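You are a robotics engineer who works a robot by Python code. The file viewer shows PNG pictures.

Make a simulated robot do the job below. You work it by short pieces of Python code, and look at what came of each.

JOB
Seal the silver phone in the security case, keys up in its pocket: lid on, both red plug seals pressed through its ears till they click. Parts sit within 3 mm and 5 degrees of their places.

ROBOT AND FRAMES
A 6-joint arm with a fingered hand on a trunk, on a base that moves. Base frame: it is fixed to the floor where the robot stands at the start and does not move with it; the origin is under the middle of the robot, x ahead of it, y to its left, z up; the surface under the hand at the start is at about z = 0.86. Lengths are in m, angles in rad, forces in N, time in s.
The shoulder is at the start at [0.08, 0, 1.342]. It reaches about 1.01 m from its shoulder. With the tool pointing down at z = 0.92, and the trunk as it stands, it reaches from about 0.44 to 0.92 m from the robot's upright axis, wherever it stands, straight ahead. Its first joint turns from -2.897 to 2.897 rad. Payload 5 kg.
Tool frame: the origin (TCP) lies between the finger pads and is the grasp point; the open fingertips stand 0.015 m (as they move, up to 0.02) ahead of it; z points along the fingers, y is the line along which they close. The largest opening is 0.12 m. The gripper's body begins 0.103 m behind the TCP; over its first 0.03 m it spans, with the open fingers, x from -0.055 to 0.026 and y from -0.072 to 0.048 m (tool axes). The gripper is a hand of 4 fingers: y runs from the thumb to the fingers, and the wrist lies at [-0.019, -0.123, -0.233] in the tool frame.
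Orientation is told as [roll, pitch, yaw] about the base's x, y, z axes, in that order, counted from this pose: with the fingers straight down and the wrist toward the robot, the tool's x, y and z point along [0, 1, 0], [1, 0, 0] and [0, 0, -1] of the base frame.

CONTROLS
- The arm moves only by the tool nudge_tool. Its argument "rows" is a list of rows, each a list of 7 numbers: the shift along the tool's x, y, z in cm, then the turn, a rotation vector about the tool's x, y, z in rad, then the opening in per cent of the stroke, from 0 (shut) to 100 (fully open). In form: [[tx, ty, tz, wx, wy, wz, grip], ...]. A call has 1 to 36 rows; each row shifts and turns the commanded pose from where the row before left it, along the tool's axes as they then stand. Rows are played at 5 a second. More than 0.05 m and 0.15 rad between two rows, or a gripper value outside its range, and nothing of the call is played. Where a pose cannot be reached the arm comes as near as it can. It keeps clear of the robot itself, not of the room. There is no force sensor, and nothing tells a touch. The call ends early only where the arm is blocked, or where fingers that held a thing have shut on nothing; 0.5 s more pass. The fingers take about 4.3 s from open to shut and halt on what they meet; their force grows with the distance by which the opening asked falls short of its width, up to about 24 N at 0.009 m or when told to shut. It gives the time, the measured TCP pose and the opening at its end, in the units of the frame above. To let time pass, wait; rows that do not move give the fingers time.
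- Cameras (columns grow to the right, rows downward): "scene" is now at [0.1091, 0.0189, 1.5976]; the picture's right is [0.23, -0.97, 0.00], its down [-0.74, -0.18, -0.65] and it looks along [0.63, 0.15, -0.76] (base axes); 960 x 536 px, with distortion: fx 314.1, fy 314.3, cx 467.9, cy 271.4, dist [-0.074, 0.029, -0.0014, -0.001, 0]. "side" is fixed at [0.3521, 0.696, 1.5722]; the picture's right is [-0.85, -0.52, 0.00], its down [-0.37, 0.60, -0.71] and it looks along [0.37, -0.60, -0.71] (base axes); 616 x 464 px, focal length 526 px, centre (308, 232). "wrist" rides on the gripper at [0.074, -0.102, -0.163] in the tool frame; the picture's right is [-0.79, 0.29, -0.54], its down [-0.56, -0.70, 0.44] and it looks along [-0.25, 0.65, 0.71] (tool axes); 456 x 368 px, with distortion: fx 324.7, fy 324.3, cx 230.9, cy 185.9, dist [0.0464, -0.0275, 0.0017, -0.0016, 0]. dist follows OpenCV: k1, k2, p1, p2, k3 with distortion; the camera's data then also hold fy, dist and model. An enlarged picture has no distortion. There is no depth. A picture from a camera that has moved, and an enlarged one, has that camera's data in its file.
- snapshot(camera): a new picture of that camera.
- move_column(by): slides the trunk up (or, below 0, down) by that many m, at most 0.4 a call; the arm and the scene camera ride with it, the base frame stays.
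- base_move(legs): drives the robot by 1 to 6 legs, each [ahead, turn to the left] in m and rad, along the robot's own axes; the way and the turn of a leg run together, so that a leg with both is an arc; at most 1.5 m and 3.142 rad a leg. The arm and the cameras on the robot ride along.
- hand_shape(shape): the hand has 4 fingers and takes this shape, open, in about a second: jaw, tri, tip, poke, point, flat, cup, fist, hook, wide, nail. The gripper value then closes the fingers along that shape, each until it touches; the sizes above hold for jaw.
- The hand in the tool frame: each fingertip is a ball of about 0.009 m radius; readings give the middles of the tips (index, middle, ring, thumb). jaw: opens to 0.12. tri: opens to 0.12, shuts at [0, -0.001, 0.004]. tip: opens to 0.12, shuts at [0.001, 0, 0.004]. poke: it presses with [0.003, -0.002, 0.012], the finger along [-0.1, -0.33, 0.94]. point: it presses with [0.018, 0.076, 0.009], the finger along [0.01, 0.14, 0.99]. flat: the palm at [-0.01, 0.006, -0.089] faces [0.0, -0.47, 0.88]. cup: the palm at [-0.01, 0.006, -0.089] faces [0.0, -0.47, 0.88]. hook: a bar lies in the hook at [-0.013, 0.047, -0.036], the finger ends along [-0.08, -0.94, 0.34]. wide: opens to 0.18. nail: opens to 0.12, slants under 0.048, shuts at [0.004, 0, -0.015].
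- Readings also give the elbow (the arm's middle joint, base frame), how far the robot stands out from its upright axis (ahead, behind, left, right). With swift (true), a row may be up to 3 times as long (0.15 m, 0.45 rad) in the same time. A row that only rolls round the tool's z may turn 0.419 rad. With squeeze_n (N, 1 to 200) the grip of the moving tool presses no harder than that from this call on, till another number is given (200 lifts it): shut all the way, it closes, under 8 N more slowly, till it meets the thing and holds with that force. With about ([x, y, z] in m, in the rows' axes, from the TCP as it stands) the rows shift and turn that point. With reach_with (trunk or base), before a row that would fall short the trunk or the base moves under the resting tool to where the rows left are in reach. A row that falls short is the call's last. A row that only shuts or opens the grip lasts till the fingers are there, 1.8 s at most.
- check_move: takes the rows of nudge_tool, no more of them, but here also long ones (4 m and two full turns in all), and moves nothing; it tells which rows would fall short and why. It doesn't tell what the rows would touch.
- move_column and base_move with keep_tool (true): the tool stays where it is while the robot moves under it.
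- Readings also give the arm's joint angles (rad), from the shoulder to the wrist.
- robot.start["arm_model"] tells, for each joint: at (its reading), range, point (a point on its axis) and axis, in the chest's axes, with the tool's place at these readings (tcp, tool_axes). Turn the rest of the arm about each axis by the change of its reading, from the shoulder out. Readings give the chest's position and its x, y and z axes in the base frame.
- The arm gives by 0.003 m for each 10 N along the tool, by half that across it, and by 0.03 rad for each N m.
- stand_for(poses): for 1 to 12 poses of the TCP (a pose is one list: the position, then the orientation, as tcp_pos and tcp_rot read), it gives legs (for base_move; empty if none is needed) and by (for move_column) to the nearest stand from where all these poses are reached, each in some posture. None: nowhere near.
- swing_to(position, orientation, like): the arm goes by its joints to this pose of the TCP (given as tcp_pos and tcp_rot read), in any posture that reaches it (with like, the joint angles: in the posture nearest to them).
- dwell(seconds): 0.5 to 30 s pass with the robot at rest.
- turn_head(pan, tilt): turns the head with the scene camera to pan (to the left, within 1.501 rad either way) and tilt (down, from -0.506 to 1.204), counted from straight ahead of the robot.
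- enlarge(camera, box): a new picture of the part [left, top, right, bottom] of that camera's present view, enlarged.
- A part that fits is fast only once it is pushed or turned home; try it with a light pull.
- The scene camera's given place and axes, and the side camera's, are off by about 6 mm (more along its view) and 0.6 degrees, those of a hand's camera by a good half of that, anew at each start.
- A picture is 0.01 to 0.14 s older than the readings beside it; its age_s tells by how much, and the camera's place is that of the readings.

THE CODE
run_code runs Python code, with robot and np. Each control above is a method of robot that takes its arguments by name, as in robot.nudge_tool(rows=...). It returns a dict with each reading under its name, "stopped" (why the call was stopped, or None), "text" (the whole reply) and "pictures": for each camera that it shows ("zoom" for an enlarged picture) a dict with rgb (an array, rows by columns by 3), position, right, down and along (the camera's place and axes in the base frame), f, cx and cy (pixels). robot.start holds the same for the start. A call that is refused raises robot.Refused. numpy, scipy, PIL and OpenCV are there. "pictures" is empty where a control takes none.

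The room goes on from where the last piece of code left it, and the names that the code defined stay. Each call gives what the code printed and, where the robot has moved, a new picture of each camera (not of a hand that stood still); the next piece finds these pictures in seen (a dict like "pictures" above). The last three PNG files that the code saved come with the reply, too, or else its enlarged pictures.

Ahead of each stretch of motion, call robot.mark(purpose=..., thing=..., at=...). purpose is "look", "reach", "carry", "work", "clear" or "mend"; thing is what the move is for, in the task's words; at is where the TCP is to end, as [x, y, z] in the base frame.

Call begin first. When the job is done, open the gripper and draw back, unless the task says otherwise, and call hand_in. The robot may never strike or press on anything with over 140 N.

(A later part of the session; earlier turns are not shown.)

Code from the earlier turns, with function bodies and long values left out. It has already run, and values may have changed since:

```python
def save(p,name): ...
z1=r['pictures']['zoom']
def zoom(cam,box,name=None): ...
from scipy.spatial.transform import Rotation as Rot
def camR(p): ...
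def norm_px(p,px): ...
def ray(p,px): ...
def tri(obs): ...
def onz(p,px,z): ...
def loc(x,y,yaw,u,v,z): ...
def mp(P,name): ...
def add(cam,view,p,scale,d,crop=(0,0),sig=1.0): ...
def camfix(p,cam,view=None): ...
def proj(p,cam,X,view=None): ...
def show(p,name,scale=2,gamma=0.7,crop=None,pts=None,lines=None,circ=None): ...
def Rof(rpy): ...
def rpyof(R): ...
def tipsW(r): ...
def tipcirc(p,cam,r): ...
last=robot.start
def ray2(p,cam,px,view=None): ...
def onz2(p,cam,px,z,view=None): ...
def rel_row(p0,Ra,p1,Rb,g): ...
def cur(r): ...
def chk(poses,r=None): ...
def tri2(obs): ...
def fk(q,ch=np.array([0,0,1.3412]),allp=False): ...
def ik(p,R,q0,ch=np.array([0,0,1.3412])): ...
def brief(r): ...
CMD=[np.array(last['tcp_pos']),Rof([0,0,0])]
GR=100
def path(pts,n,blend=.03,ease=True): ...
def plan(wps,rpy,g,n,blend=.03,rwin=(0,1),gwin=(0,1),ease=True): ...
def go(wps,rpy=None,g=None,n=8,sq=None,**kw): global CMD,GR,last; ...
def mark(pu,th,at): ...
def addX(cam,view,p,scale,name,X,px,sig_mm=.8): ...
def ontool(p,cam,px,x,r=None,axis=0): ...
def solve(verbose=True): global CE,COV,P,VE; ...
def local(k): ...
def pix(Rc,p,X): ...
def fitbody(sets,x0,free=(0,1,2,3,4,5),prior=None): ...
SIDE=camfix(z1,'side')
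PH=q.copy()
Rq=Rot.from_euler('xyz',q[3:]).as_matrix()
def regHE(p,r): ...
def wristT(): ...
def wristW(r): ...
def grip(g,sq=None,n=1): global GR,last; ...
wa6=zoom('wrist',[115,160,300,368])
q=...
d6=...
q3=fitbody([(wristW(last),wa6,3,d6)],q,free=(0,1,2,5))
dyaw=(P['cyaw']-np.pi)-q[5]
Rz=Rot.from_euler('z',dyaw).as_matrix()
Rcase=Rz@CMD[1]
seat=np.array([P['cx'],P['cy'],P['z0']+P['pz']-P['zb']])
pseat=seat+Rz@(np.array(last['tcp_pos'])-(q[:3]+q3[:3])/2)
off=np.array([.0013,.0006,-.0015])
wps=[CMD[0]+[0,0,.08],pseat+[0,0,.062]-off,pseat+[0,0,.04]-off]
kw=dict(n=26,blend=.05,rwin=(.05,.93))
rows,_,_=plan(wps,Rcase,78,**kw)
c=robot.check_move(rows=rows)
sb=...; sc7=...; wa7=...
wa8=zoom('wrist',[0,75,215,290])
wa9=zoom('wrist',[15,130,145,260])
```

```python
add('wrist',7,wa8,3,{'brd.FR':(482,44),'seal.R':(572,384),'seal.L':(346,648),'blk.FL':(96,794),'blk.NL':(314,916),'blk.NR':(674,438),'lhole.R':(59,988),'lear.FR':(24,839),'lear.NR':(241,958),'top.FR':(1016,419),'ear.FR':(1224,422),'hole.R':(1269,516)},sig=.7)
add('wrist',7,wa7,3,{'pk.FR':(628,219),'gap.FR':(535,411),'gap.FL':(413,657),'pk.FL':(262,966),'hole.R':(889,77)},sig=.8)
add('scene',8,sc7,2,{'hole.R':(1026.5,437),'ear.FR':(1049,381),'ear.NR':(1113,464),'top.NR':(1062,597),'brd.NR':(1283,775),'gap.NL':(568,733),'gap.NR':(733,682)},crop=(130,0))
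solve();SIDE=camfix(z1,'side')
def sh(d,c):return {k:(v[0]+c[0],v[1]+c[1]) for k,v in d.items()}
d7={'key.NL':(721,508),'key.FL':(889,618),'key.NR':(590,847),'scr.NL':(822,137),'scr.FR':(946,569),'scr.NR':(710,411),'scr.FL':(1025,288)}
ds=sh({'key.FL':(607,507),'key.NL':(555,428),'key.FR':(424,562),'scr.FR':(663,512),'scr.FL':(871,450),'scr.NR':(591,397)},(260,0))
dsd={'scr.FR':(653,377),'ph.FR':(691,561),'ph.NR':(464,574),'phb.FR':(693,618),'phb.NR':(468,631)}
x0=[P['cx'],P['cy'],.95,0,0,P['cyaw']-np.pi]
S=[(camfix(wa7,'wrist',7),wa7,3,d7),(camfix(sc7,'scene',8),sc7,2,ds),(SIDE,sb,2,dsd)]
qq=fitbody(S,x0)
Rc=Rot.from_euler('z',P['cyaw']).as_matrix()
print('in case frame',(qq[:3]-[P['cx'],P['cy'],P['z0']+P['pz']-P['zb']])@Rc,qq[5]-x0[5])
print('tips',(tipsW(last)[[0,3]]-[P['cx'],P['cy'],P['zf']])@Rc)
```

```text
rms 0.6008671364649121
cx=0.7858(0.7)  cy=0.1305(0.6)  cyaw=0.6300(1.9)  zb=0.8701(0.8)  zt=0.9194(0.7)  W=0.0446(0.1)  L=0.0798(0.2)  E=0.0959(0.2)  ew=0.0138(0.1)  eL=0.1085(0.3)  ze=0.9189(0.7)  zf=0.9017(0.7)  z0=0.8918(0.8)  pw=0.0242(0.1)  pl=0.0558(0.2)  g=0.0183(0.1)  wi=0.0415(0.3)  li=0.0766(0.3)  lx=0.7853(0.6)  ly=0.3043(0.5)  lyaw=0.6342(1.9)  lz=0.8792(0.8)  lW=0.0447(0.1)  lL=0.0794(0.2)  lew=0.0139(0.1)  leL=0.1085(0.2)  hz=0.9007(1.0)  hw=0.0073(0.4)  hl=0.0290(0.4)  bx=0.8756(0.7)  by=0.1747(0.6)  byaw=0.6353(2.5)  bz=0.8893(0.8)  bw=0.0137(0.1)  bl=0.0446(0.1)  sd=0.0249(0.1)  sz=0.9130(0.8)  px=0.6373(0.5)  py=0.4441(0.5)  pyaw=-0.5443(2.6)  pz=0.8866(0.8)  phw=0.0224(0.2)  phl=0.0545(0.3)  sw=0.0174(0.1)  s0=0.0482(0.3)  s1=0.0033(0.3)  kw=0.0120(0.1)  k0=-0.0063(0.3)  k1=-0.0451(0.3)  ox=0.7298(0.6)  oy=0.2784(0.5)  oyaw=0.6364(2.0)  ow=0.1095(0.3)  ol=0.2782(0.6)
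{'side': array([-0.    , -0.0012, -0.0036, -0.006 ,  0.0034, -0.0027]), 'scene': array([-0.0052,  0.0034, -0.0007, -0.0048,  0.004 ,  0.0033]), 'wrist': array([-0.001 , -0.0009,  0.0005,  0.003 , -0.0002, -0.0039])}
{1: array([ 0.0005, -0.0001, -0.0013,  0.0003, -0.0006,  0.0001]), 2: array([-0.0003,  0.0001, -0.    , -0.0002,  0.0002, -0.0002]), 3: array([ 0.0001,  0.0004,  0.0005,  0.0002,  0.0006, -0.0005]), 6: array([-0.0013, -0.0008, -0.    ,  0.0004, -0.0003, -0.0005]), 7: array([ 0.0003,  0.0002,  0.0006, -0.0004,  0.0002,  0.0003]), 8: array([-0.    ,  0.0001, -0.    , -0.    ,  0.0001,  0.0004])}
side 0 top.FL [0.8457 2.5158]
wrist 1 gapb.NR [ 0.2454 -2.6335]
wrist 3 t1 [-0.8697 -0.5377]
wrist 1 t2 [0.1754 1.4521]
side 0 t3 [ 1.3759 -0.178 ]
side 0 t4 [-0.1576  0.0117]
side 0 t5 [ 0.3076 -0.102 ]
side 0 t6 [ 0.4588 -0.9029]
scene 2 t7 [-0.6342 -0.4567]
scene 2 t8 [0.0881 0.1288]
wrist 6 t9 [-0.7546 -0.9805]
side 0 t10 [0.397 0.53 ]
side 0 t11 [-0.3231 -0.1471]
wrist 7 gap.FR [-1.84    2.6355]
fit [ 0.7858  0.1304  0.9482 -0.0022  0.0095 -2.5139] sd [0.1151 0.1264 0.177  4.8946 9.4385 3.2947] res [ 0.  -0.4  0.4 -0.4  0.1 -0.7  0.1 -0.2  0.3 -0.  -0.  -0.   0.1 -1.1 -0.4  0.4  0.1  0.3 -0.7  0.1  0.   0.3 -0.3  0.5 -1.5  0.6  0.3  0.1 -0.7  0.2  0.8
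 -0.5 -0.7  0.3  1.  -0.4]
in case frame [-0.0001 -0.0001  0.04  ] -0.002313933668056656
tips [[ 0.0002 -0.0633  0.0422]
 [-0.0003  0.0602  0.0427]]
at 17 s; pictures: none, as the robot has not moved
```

```python
r=go([CMD[0]+[0,0,-.0275]],None,78,n=6)
sb=zoom('side',[205,150,335,260]);show(sb,'a.png',gamma=.6)
wa7b=zoom('wrist',[115,130,300,368]);show(wa7b,'b.png',scale=3,gamma=.6);regHE(wa7b,last)
sc7b=zoom('scene',[440,205,540,275]);show(sc7b,'c.png',scale=2,gamma=.6,crop=(130,0,830,520))
```

```text
t 18.2 stopped None pos [0.7845, 0.1304, 0.9199] rot [0.003, -0.014, -0.937] w 0.1054 
 tips [[0.0002, 0.0627, 0.0053], [0.0002, -0.0608, 0.0031]] q [-0.346, 0.794, 0.0, 1.087, -0.63, -1.644, 1.159] chest [0.0005, 0.0006, 1.3412]
 cmd [0.7839 0.13   0.9211] [-0.     -0.014  -0.9431] err mm [ 0.5987  0.3658 -1.2253]
at 18 s; pictures: scene, wrist, side, a.png, b.png, c.png
```

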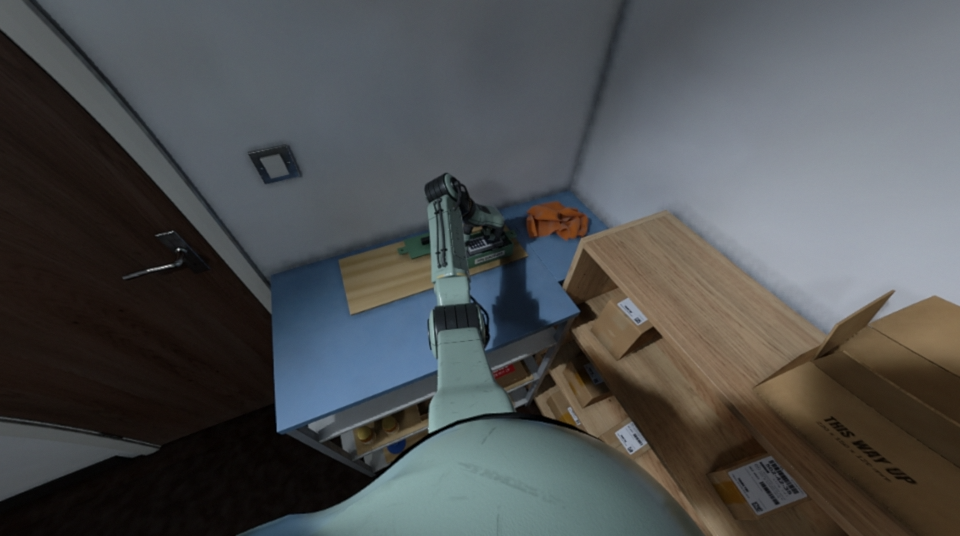

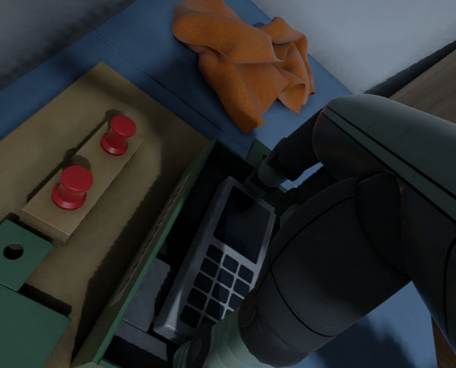

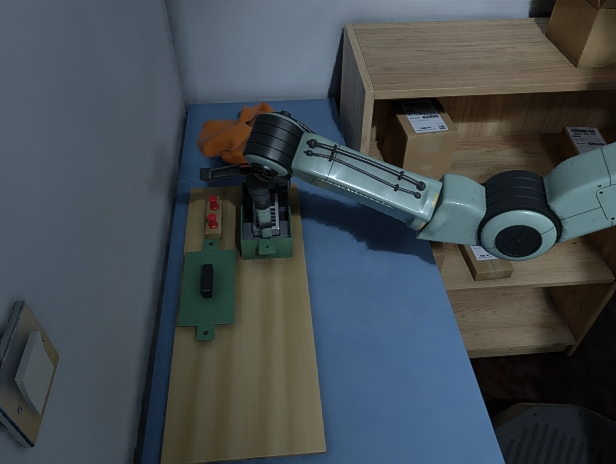

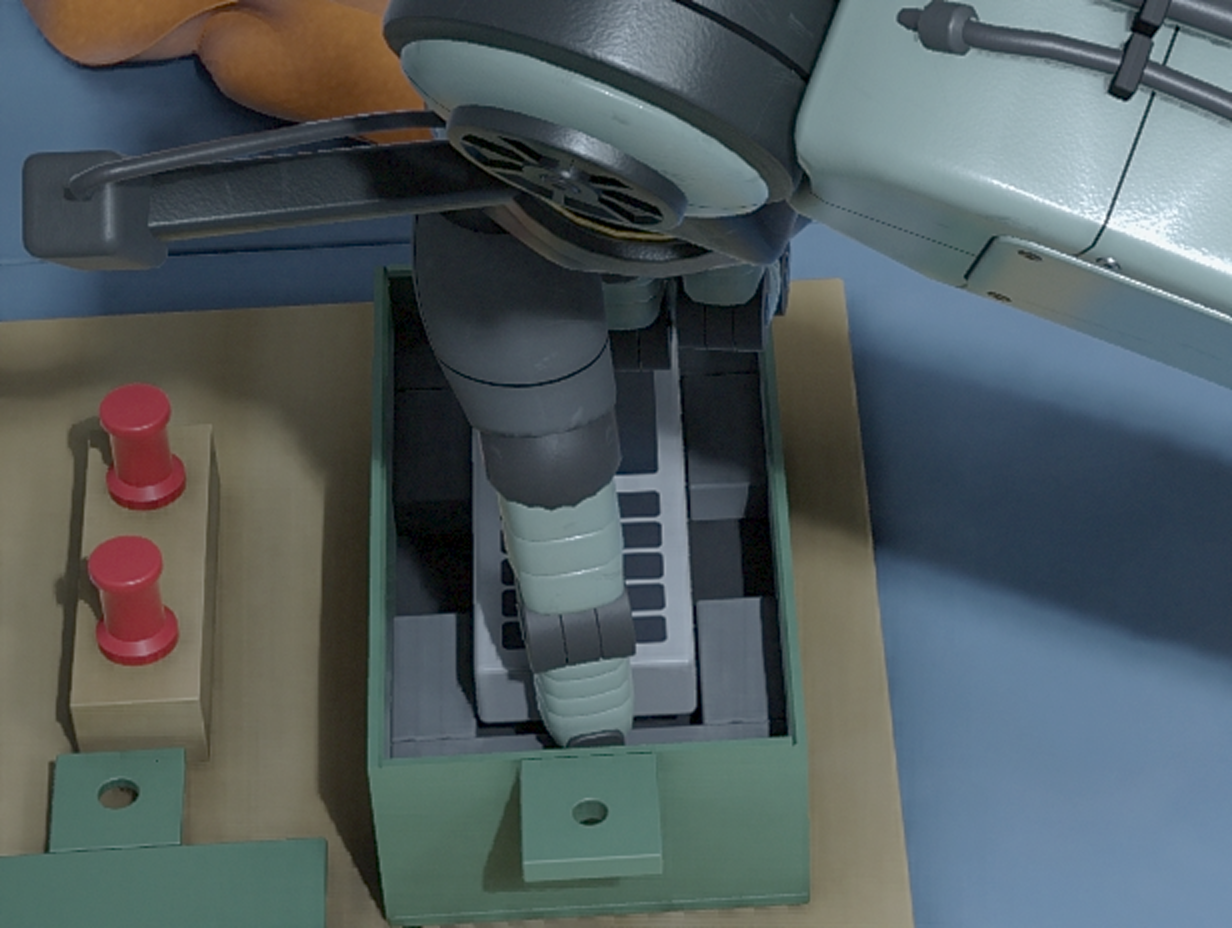

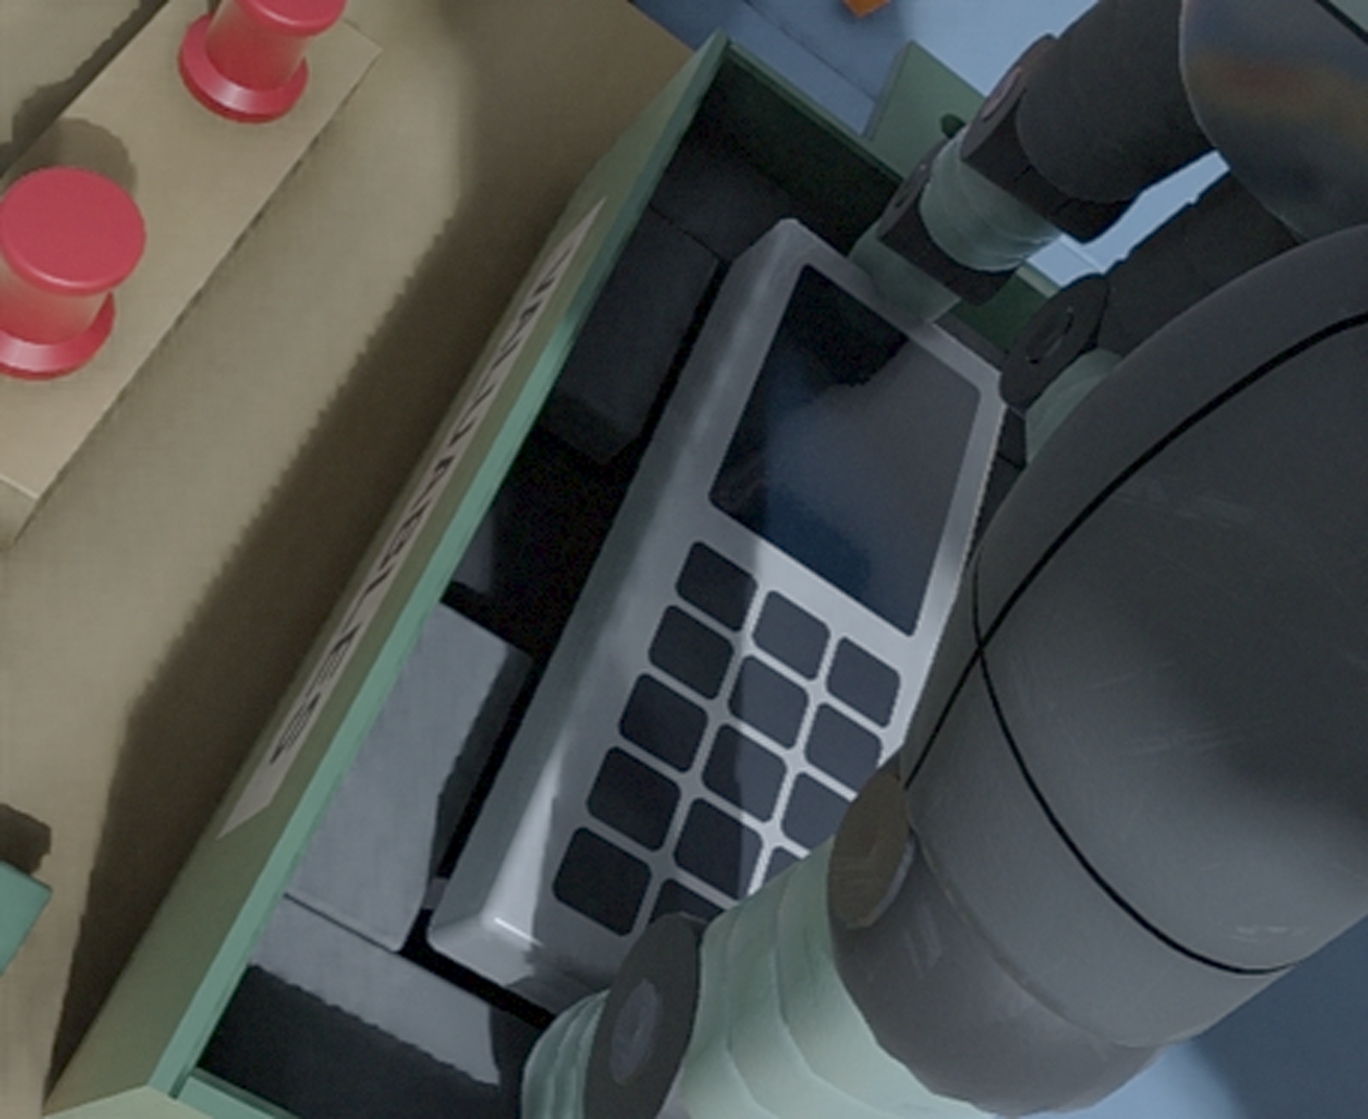

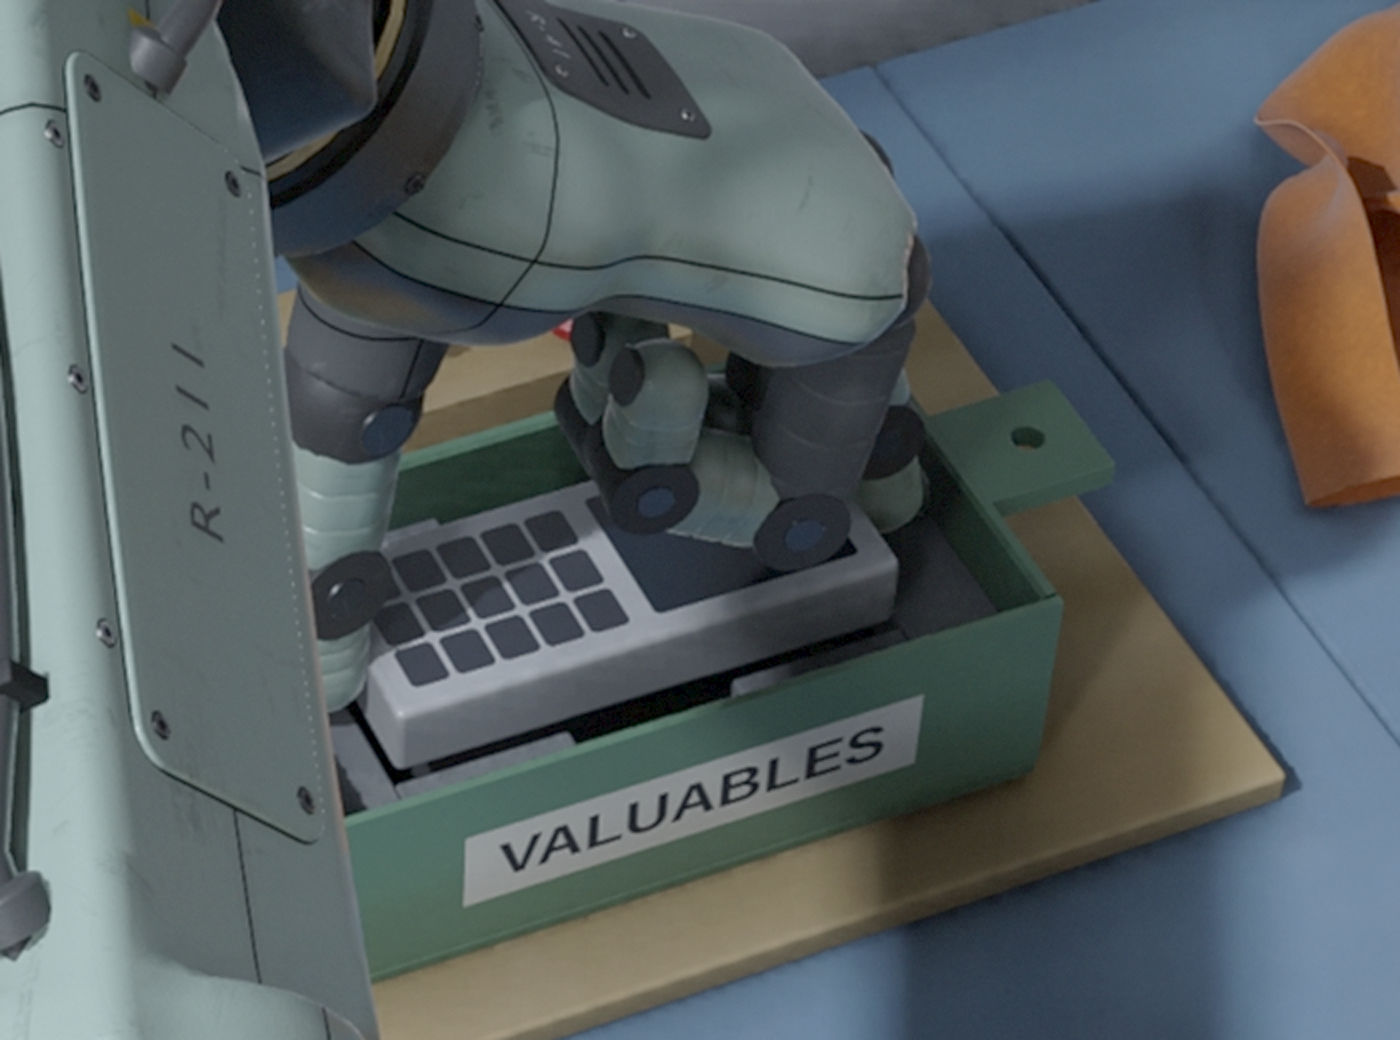

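```python
ds=sh({'key.FL':(600,609.5),'key.NL':(549,531),'key.FR':(421.5,663.5),'scr.FR':(656,614),'scr.FL':(860,552),'scr.NR':(586,500)},(260,0))
dsd={'scr.FR':(659,473),'ph.FR':(696,656),'ph.NR':(475,668),'phb.FR':(698,712),'phb.NR':(479,724)}
qq=fitbody([(camfix(sc7,'scene',8),sc7,2,ds),(SIDE,sb,2,dsd)],qq,free=(0,1,2,5))
e=(qq[:3]-[P['cx'],P['cy'],P['z0']+P['pz']-P['zb']])@Rc;print(e)
if np.abs(e[:2]).max()<.0008:
    r=go([CMD[0]+[0,0,-.0062]],None,78,n=3)
    mark('clear','silver phone',CMD[0]+[0,0,.05])
    r=grip(94)
    sb=zoom('side',[205,150,335,260]);show(sb,'a.png',gamma=.6)
    sc7b=zoom('scene',[440,205,540,275]);show(sc7b,'c.png',scale=2,gamma=.6,crop=(130,0,830,520))
```

```text
fit [ 0.7857  0.1303  0.9206 -0.0022  0.0095 -2.5143] sd [0.3821 0.1572 0.402  5.6224] res [ 0.5 -0.1  1.  -0.3 -0.1  0.   0.2  0.1 -0.3  0.4 -1.4  0.   0.1 -0.2 -0.7  0.3  0.6 -0.1 -0.7  0.1  0.7 -0.3]
[-0.0002 -0.0002  0.0123]
t 19.0 stopped None pos [0.7866, 0.1318, 0.9151] rot [0.005, -0.014, -0.937] w 0.1048 
 tips [[0.0002, 0.0627, 0.0053], [0.0002, -0.0608, 0.0031]] q [-0.346, 0.792, 0.0, 1.075, -0.628, -1.632, 1.168] chest [0.0003, 0.0006, 1.3412]
 cmd [0.7839 0.13   0.9149] [-0.     -0.014  -0.9431] err mm [2.6987 1.7658 0.1747]
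t 20.1 stopped None pos [0.7875, 0.1313, 0.9144] rot [0.005, -0.012, -0.94] w 0.1114 
 tips [[0.0003, 0.0645, 0.0035], [-0.0008, -0.0646, 0.0036]] q [-0.342, 0.792, 0.0, 1.073, -0.627, -1.63, 1.168] chest [0.0003, 0.0003, 1.3412]
at 20 s; pictures: scene, wrist, side, a.png, c.png
```

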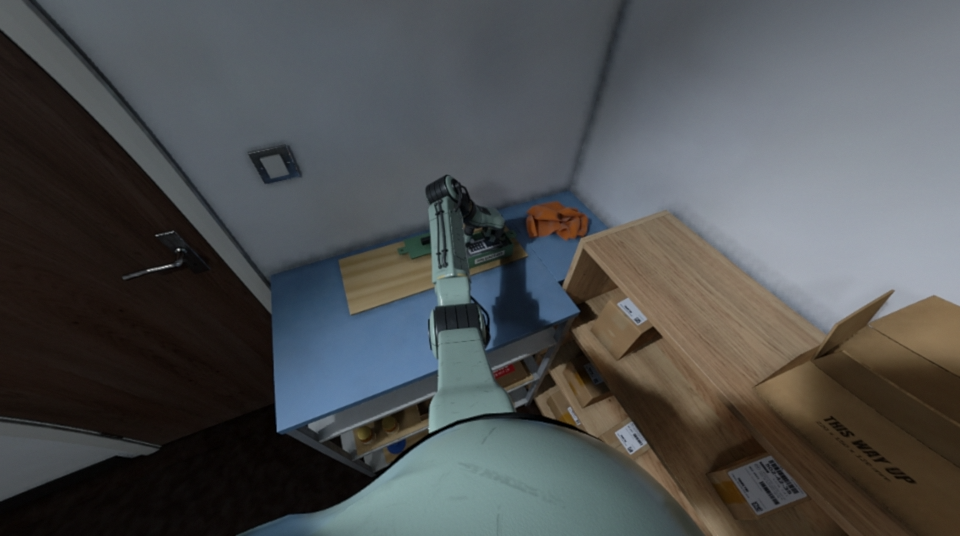

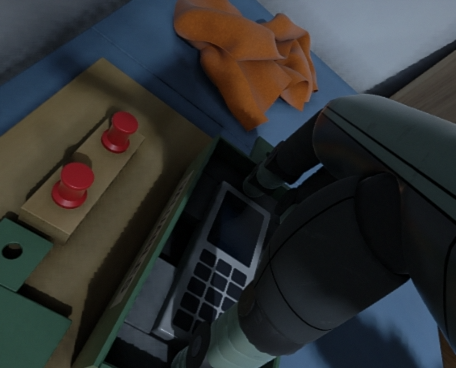

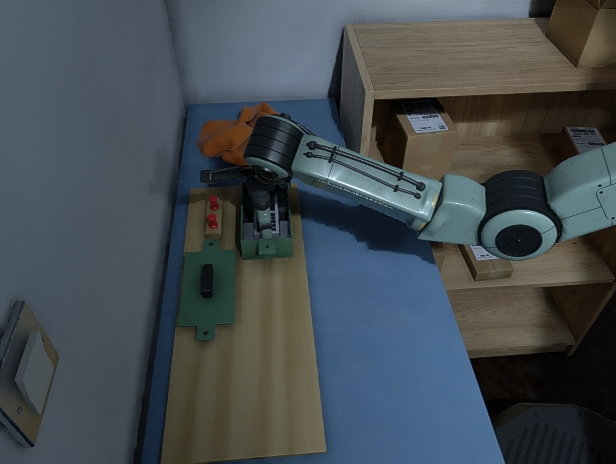

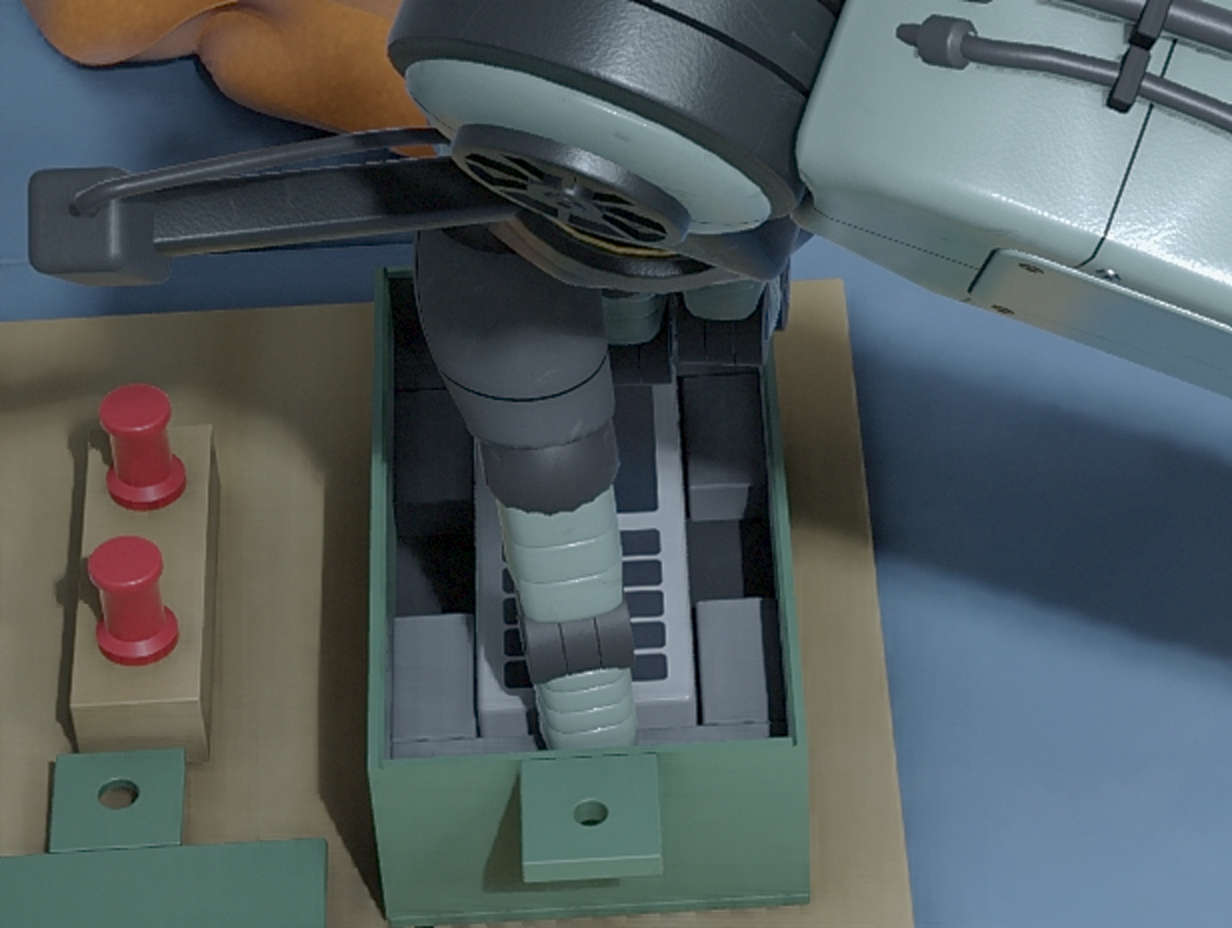

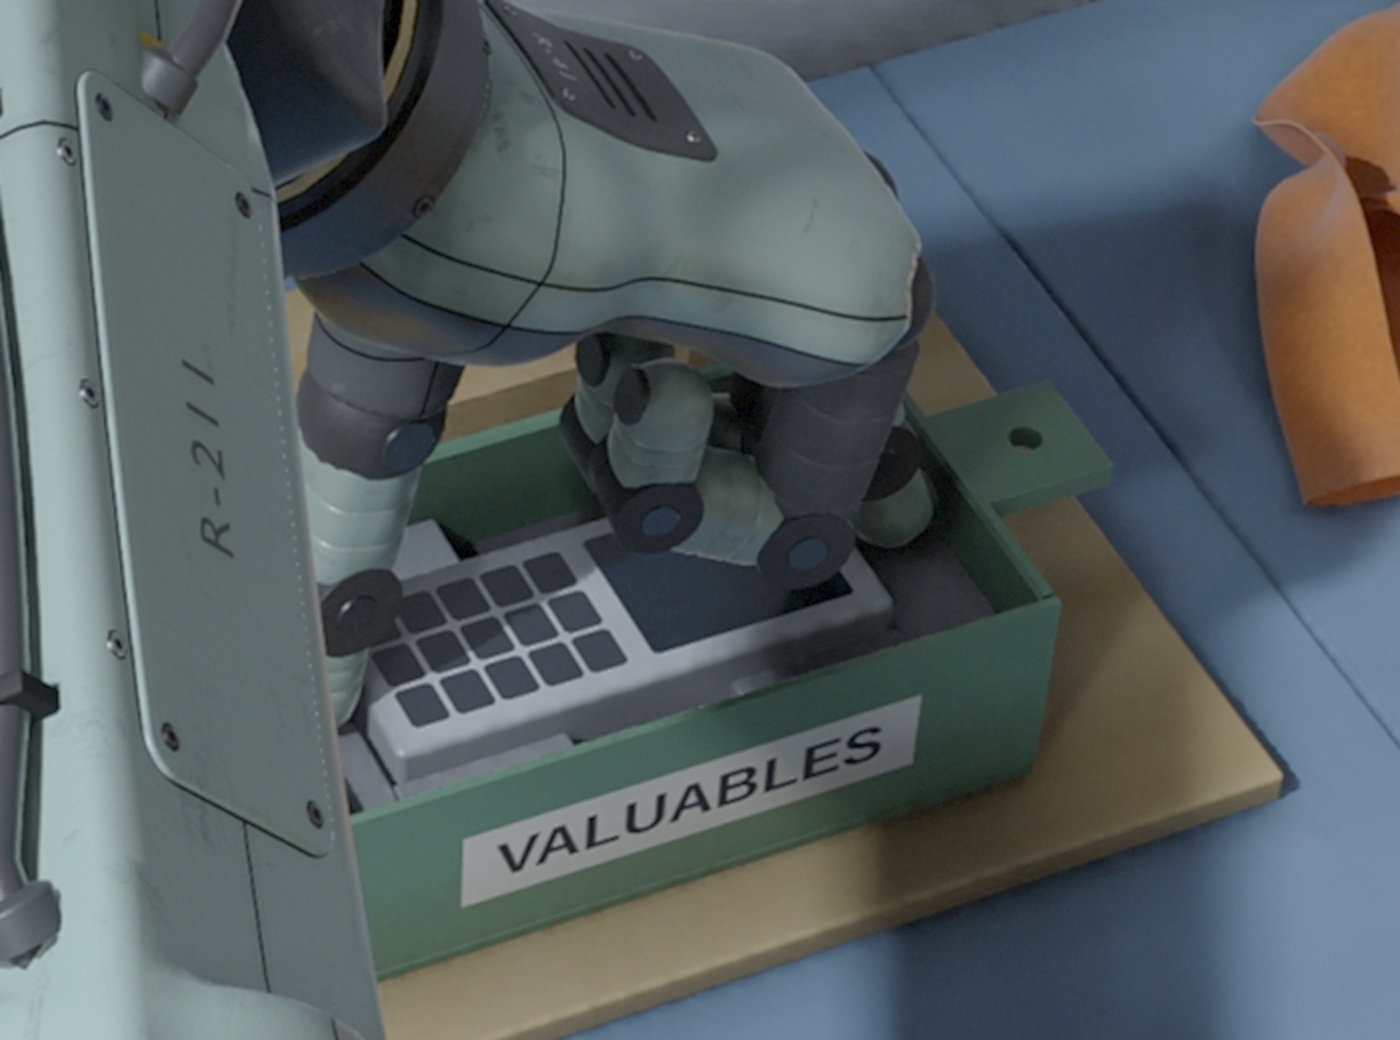

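```python
Rl=Rof([0,0,P['lyaw']-.002])
pl=np.array([P['lx'],P['ly'],P['hz']-.0085])-Rl@np.array([0,-.0005,.0045])
off=np.array([.0016,.0007,-.0012])
mark('reach','lid',pl)
wps=[CMD[0]+[0,0,.06],pl+[0,0,.075]-off,pl+[0,0,.028]-off]
kw=dict(n=22,blend=.035,rwin=(.12,.92),gwin=(.22,.92))
rows,_,_=plan(wps,Rl,28,**kw);print(np.abs(np.array(rows)).max(0))
r=go(wps,Rl,28,**kw);print(pl)
sb=zoom('side',[150,235,290,345]);show(sb,'a.png',gamma=.6,circ=tipcirc(sb,'side',last))
wl=zoom('wrist',[60,110,340,368]);show(wl,'b.png',scale=3,gamma=.6,circ=tipcirc(wl,'wrist',last));regHE(wl,last)
sc9=zoom('scene',[440,205,540,275]);show(sc9,'c.png',scale=2,gamma=.6,crop=(130,0,830,520))
```

```text
[ 1.8014  1.0171  1.2692  0.001   0.001   0.1401 94.    ]
t 24.9 stopped None pos [0.7859, 0.3029, 0.9243] rot [0.003, -0.001, 0.632] w 0.0336 
 tips [[0.0, 0.0256, 0.0046], [0.0002, -0.0277, 0.0041]] q [-0.335, 0.803, 0.0, 1.093, 0.188, -1.274, -0.295] chest [0.0004, 0.0007, 1.3412]
 cmd [0.7841 0.3039 0.9259] [0.     0.     0.6322] err mm [ 1.8086 -1.0332 -1.6176]
[0.7857 0.3046 0.8967]
at 25 s; pictures: scene, wrist, side, a.png, b.png, c.png
```

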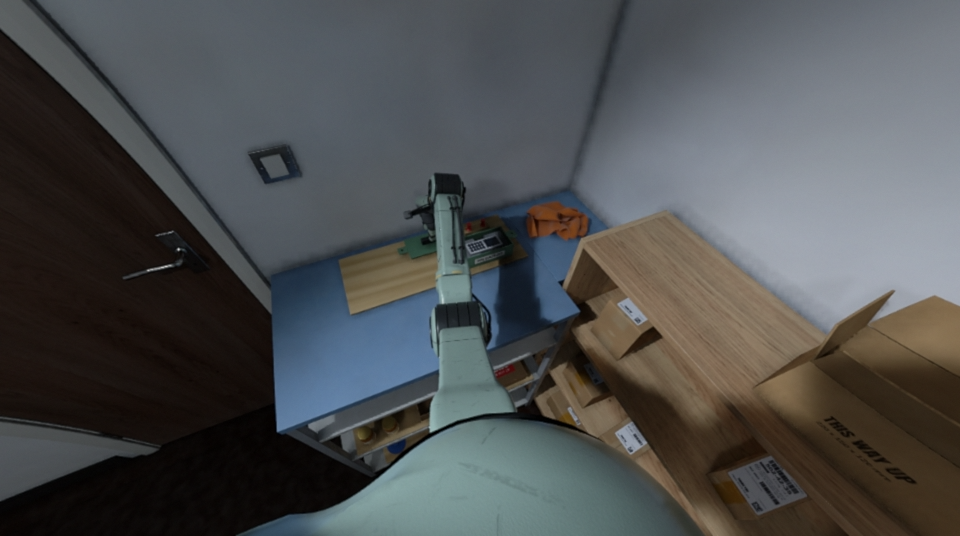

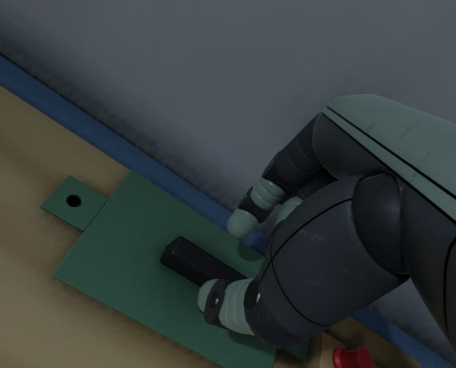

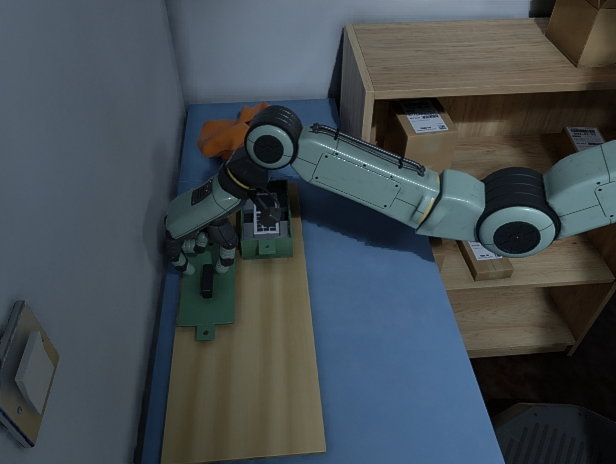

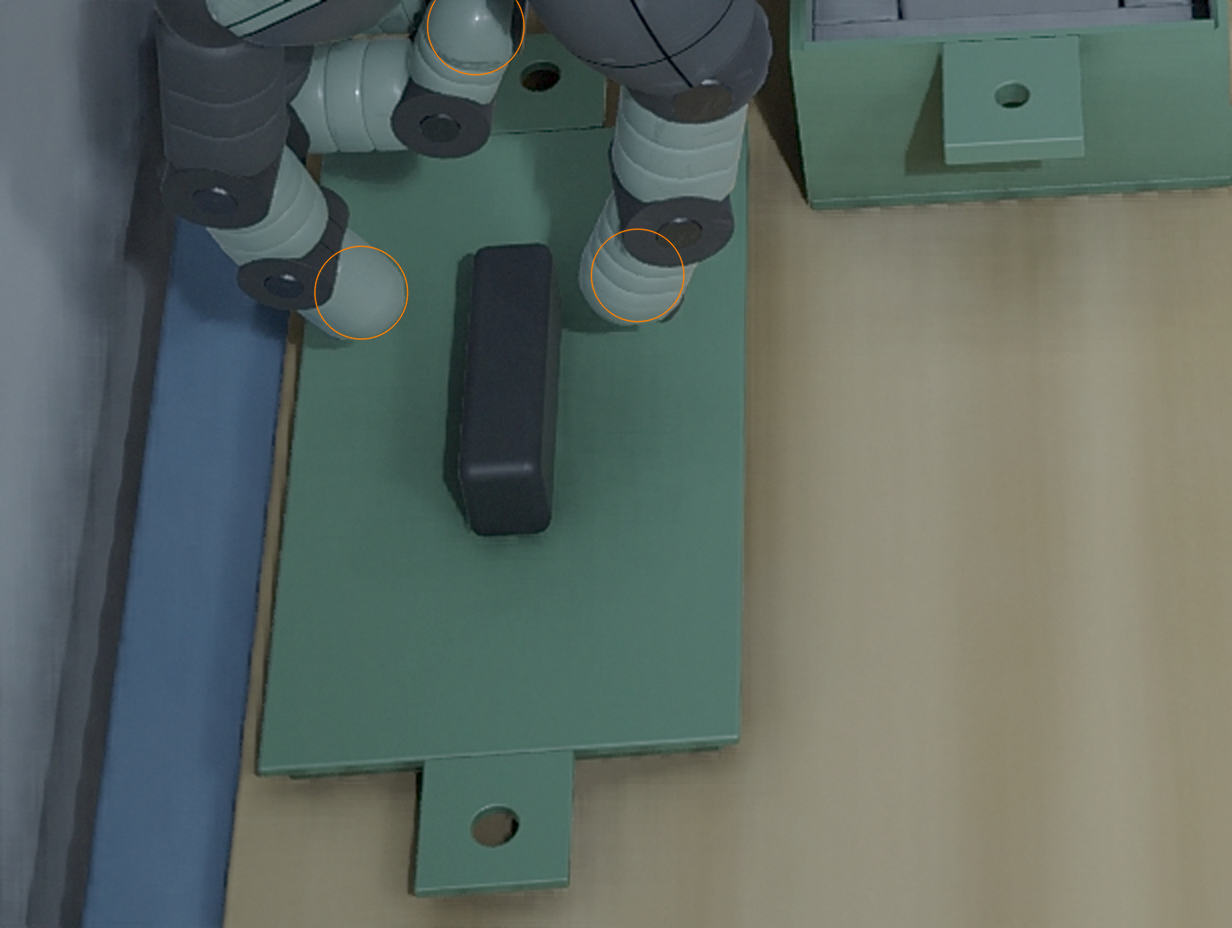

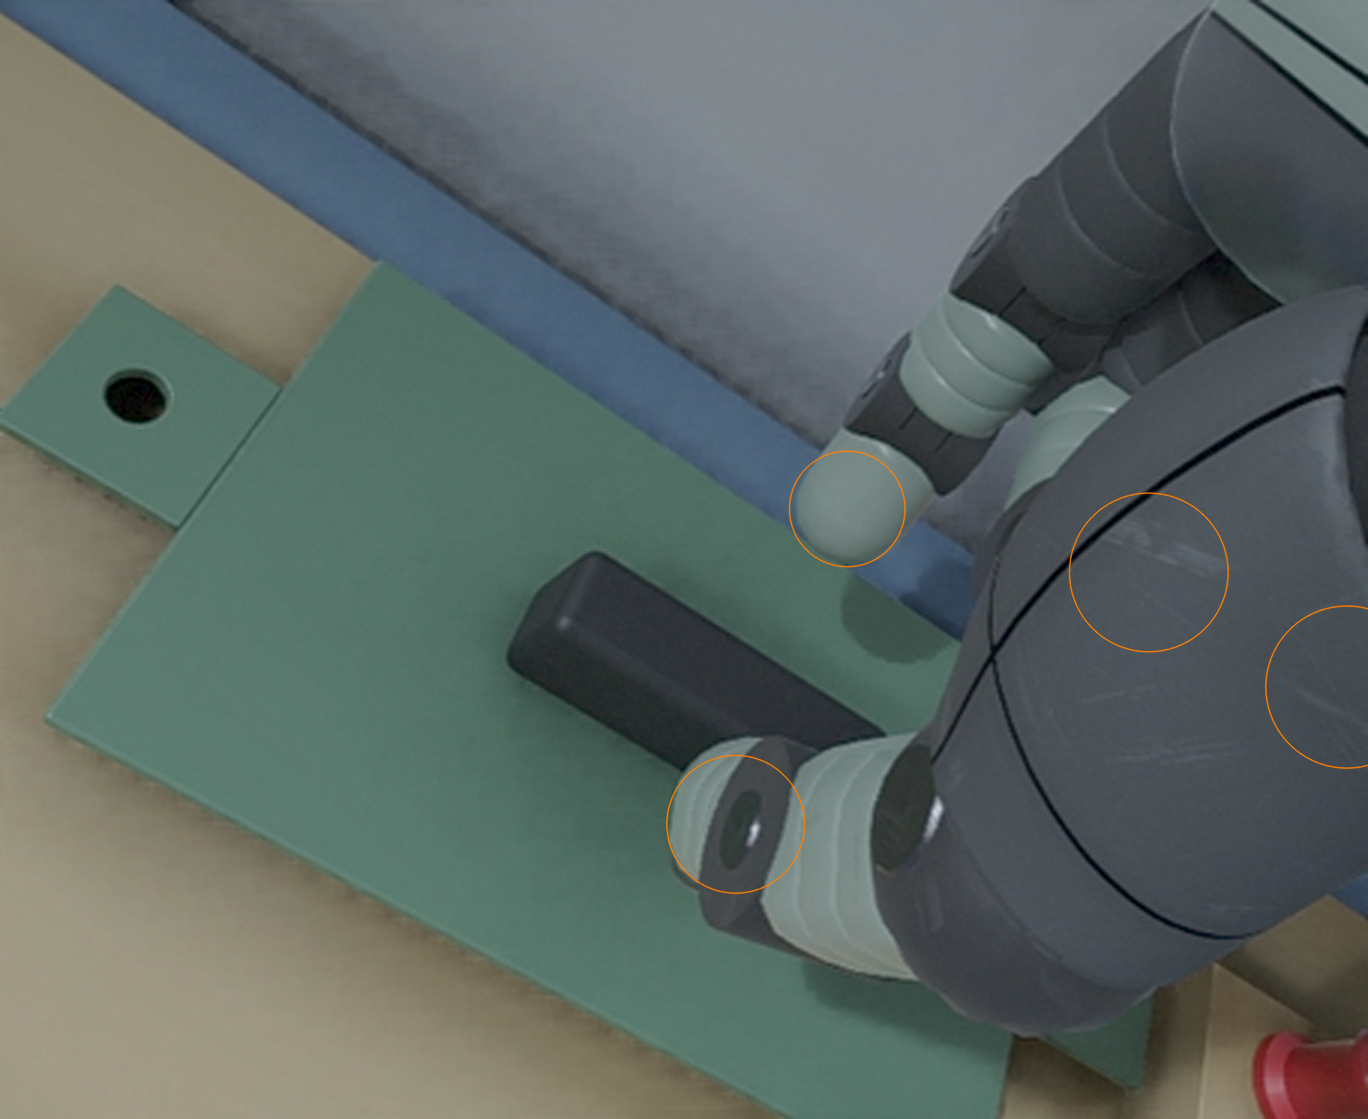

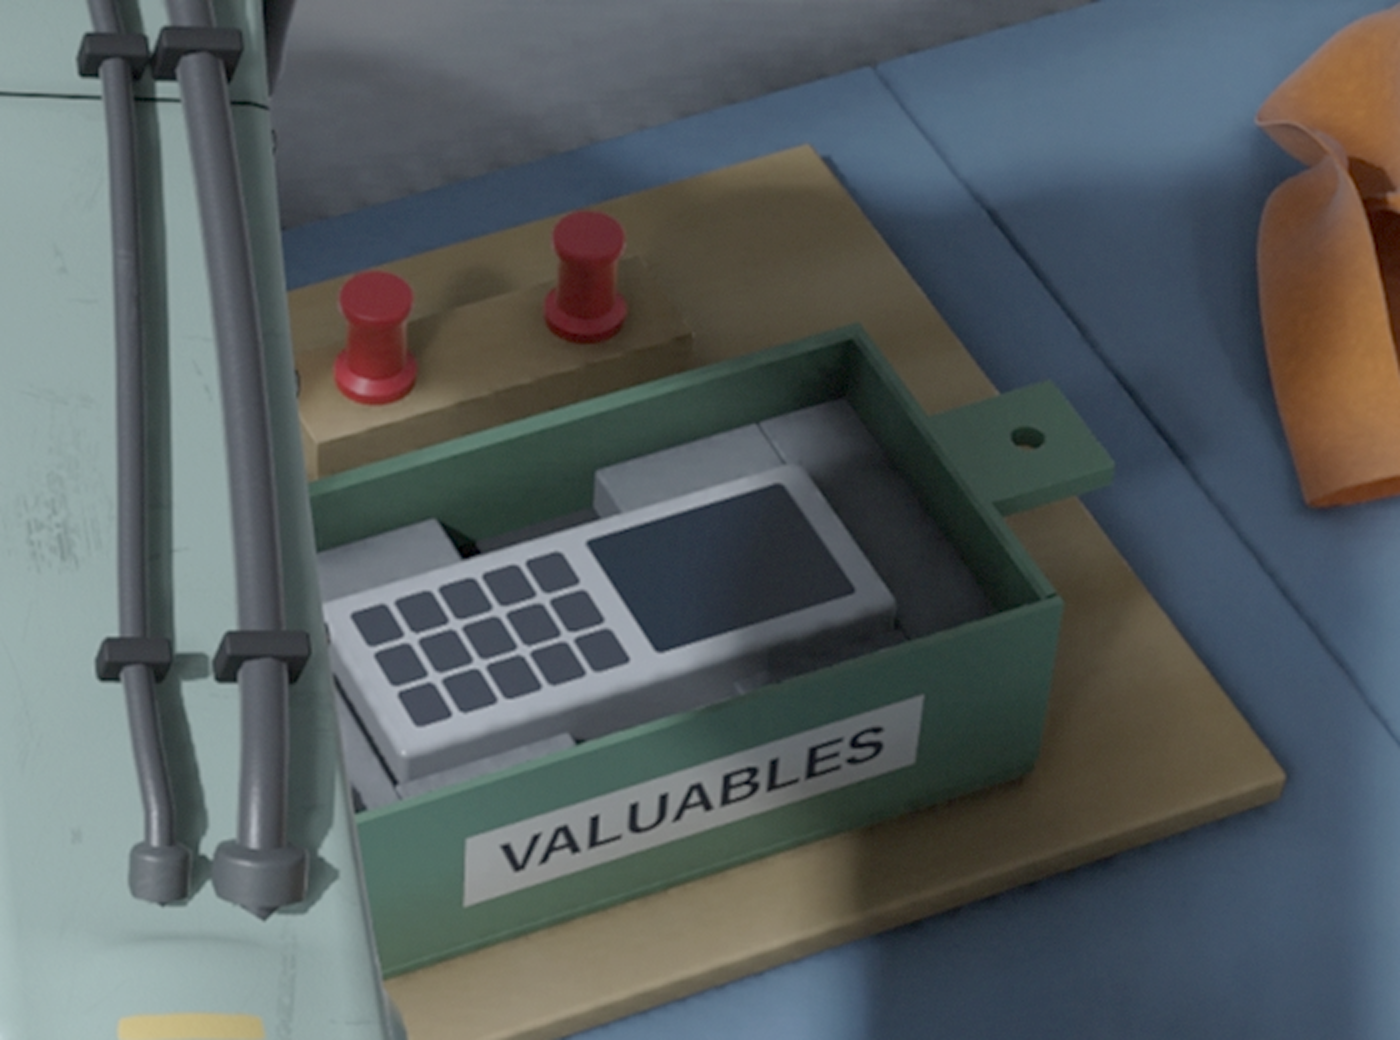

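```python
ds=sh({'key.FL':(603,650),'key.NL':(552.5,572),'key.FR':(425,704),'key.NR':(377.5,625),'scr.FR':(658,654),'scr.FL':(858,592),'scr.NR':(585,541),'scr.NL':(781,481)},(260,0))
zside=dict(zoom('side',[205,150,335,260]))
dsd={'scr.FR':(659,511),'ph.FR':(696,693),'ph.NR':(478,705)}
qq=fitbody([(camfix(sc7,'scene',8),sc7,2,ds),(SIDE,zside,2,dsd)],qq)
print('phone vs seat',(qq[:3]-[P['cx'],P['cy'],P['z0']+P['pz']-P['zb']])@Rc,qq[5]-P['cyaw']+np.pi)
dl={'lid.FL':(382,261),'lid.NL':(48,717),'lhole.L':(138.5,395.5),'lear.FL':(119,284)}
ql=fitbody([(wristW(last),wl,3,dl)],[P['lx'],P['ly'],P['lz'],0,0,P['lyaw']],free=(0,1,5))
t,R=cur(last);print('lid in tool',R.T@(ql[:3]-t),R.T@(np.array([P['lx'],P['ly'],P['lz']])-t))
add('wrist',9,wl,3,dl,sig=.7);r9=last
```

```text
fit [ 0.7868  0.1297  0.9082 -0.002   0.007  -2.5084] sd [ 0.4081  0.1399  0.4267  7.5902 12.6823  6.0987] res [-0.1 -0.1  0.1 -0.3  0.3  0.3  0.  -0.2 -0.1  0.1 -0.   0.  -0.3  0.   0.1  0.2 -0.1 -0.4 -0.5  0.3  0.6  0.1]
phone vs seat [ 0.0003 -0.0012 -0.    ] 0.0032300246782916986
fit [0.7861 0.3026 0.8792 0.     0.     0.6338] sd [0.4687 0.3998 6.005 ] res [ 0.7 -0.9 -0.3  0.4  0.2  0.3 -0.3 -0.1]
lid in tool [-0.0005 -0.      0.0451] [0.0014 0.0003 0.0451]
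at 25 s; pictures: 068_zoom.png
```

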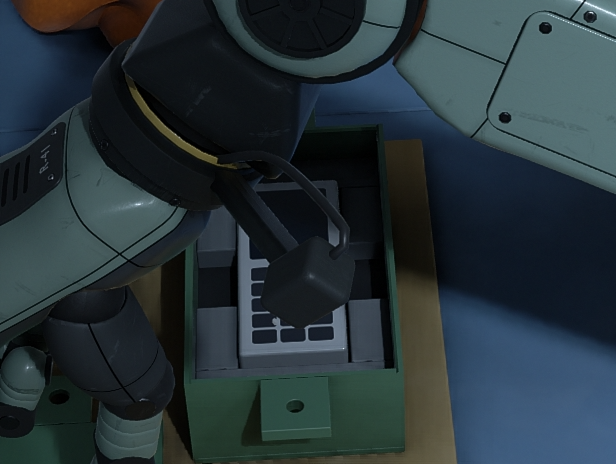

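```python
r=go([CMD[0]+[0,0,-.028]],None,24,n=5)
r=grip(0,sq=18)
sb=zoom('side',[150,235,290,345]);show(sb,'a.png',gamma=.6,circ=tipcirc(sb,'side',last))
wl2=zoom('wrist',[10,110,330,368]);show(wl2,'b.png',scale=3,gamma=.6,circ=tipcirc(wl2,'wrist',last));regHE(wl2,last)
```

```text
t 26.4 stopped None pos [0.7822, 0.303, 0.8973] rot [0.003, -0.001, 0.632] w 0.0298 
 tips [[0.0013, 0.0233, 0.005], [-0.0008, -0.0246, 0.0037]] q [-0.337, 0.782, 0.0, 1.051, 0.192, -1.213, -0.304] chest [0.0002, 0.0005, 1.3412]
 cmd [0.7841 0.3039 0.8979] [0.     0.     0.6322] err mm [-1.8914 -0.9332 -0.6176]
t 28.3 stopped None pos [0.7841, 0.3052, 0.8974] rot [0.003, -0.001, 0.632] w 0.0101 
 tips [[0.002, 0.0147, 0.0056], [-0.0001, -0.0142, 0.0031]] q [-0.337, 0.782, 0.0, 1.049, 0.192, -1.211, -0.304] chest [0.0004, 0.0007, 1.3411]
at 28 s; pictures: scene, wrist, side, a.png, b.png
```

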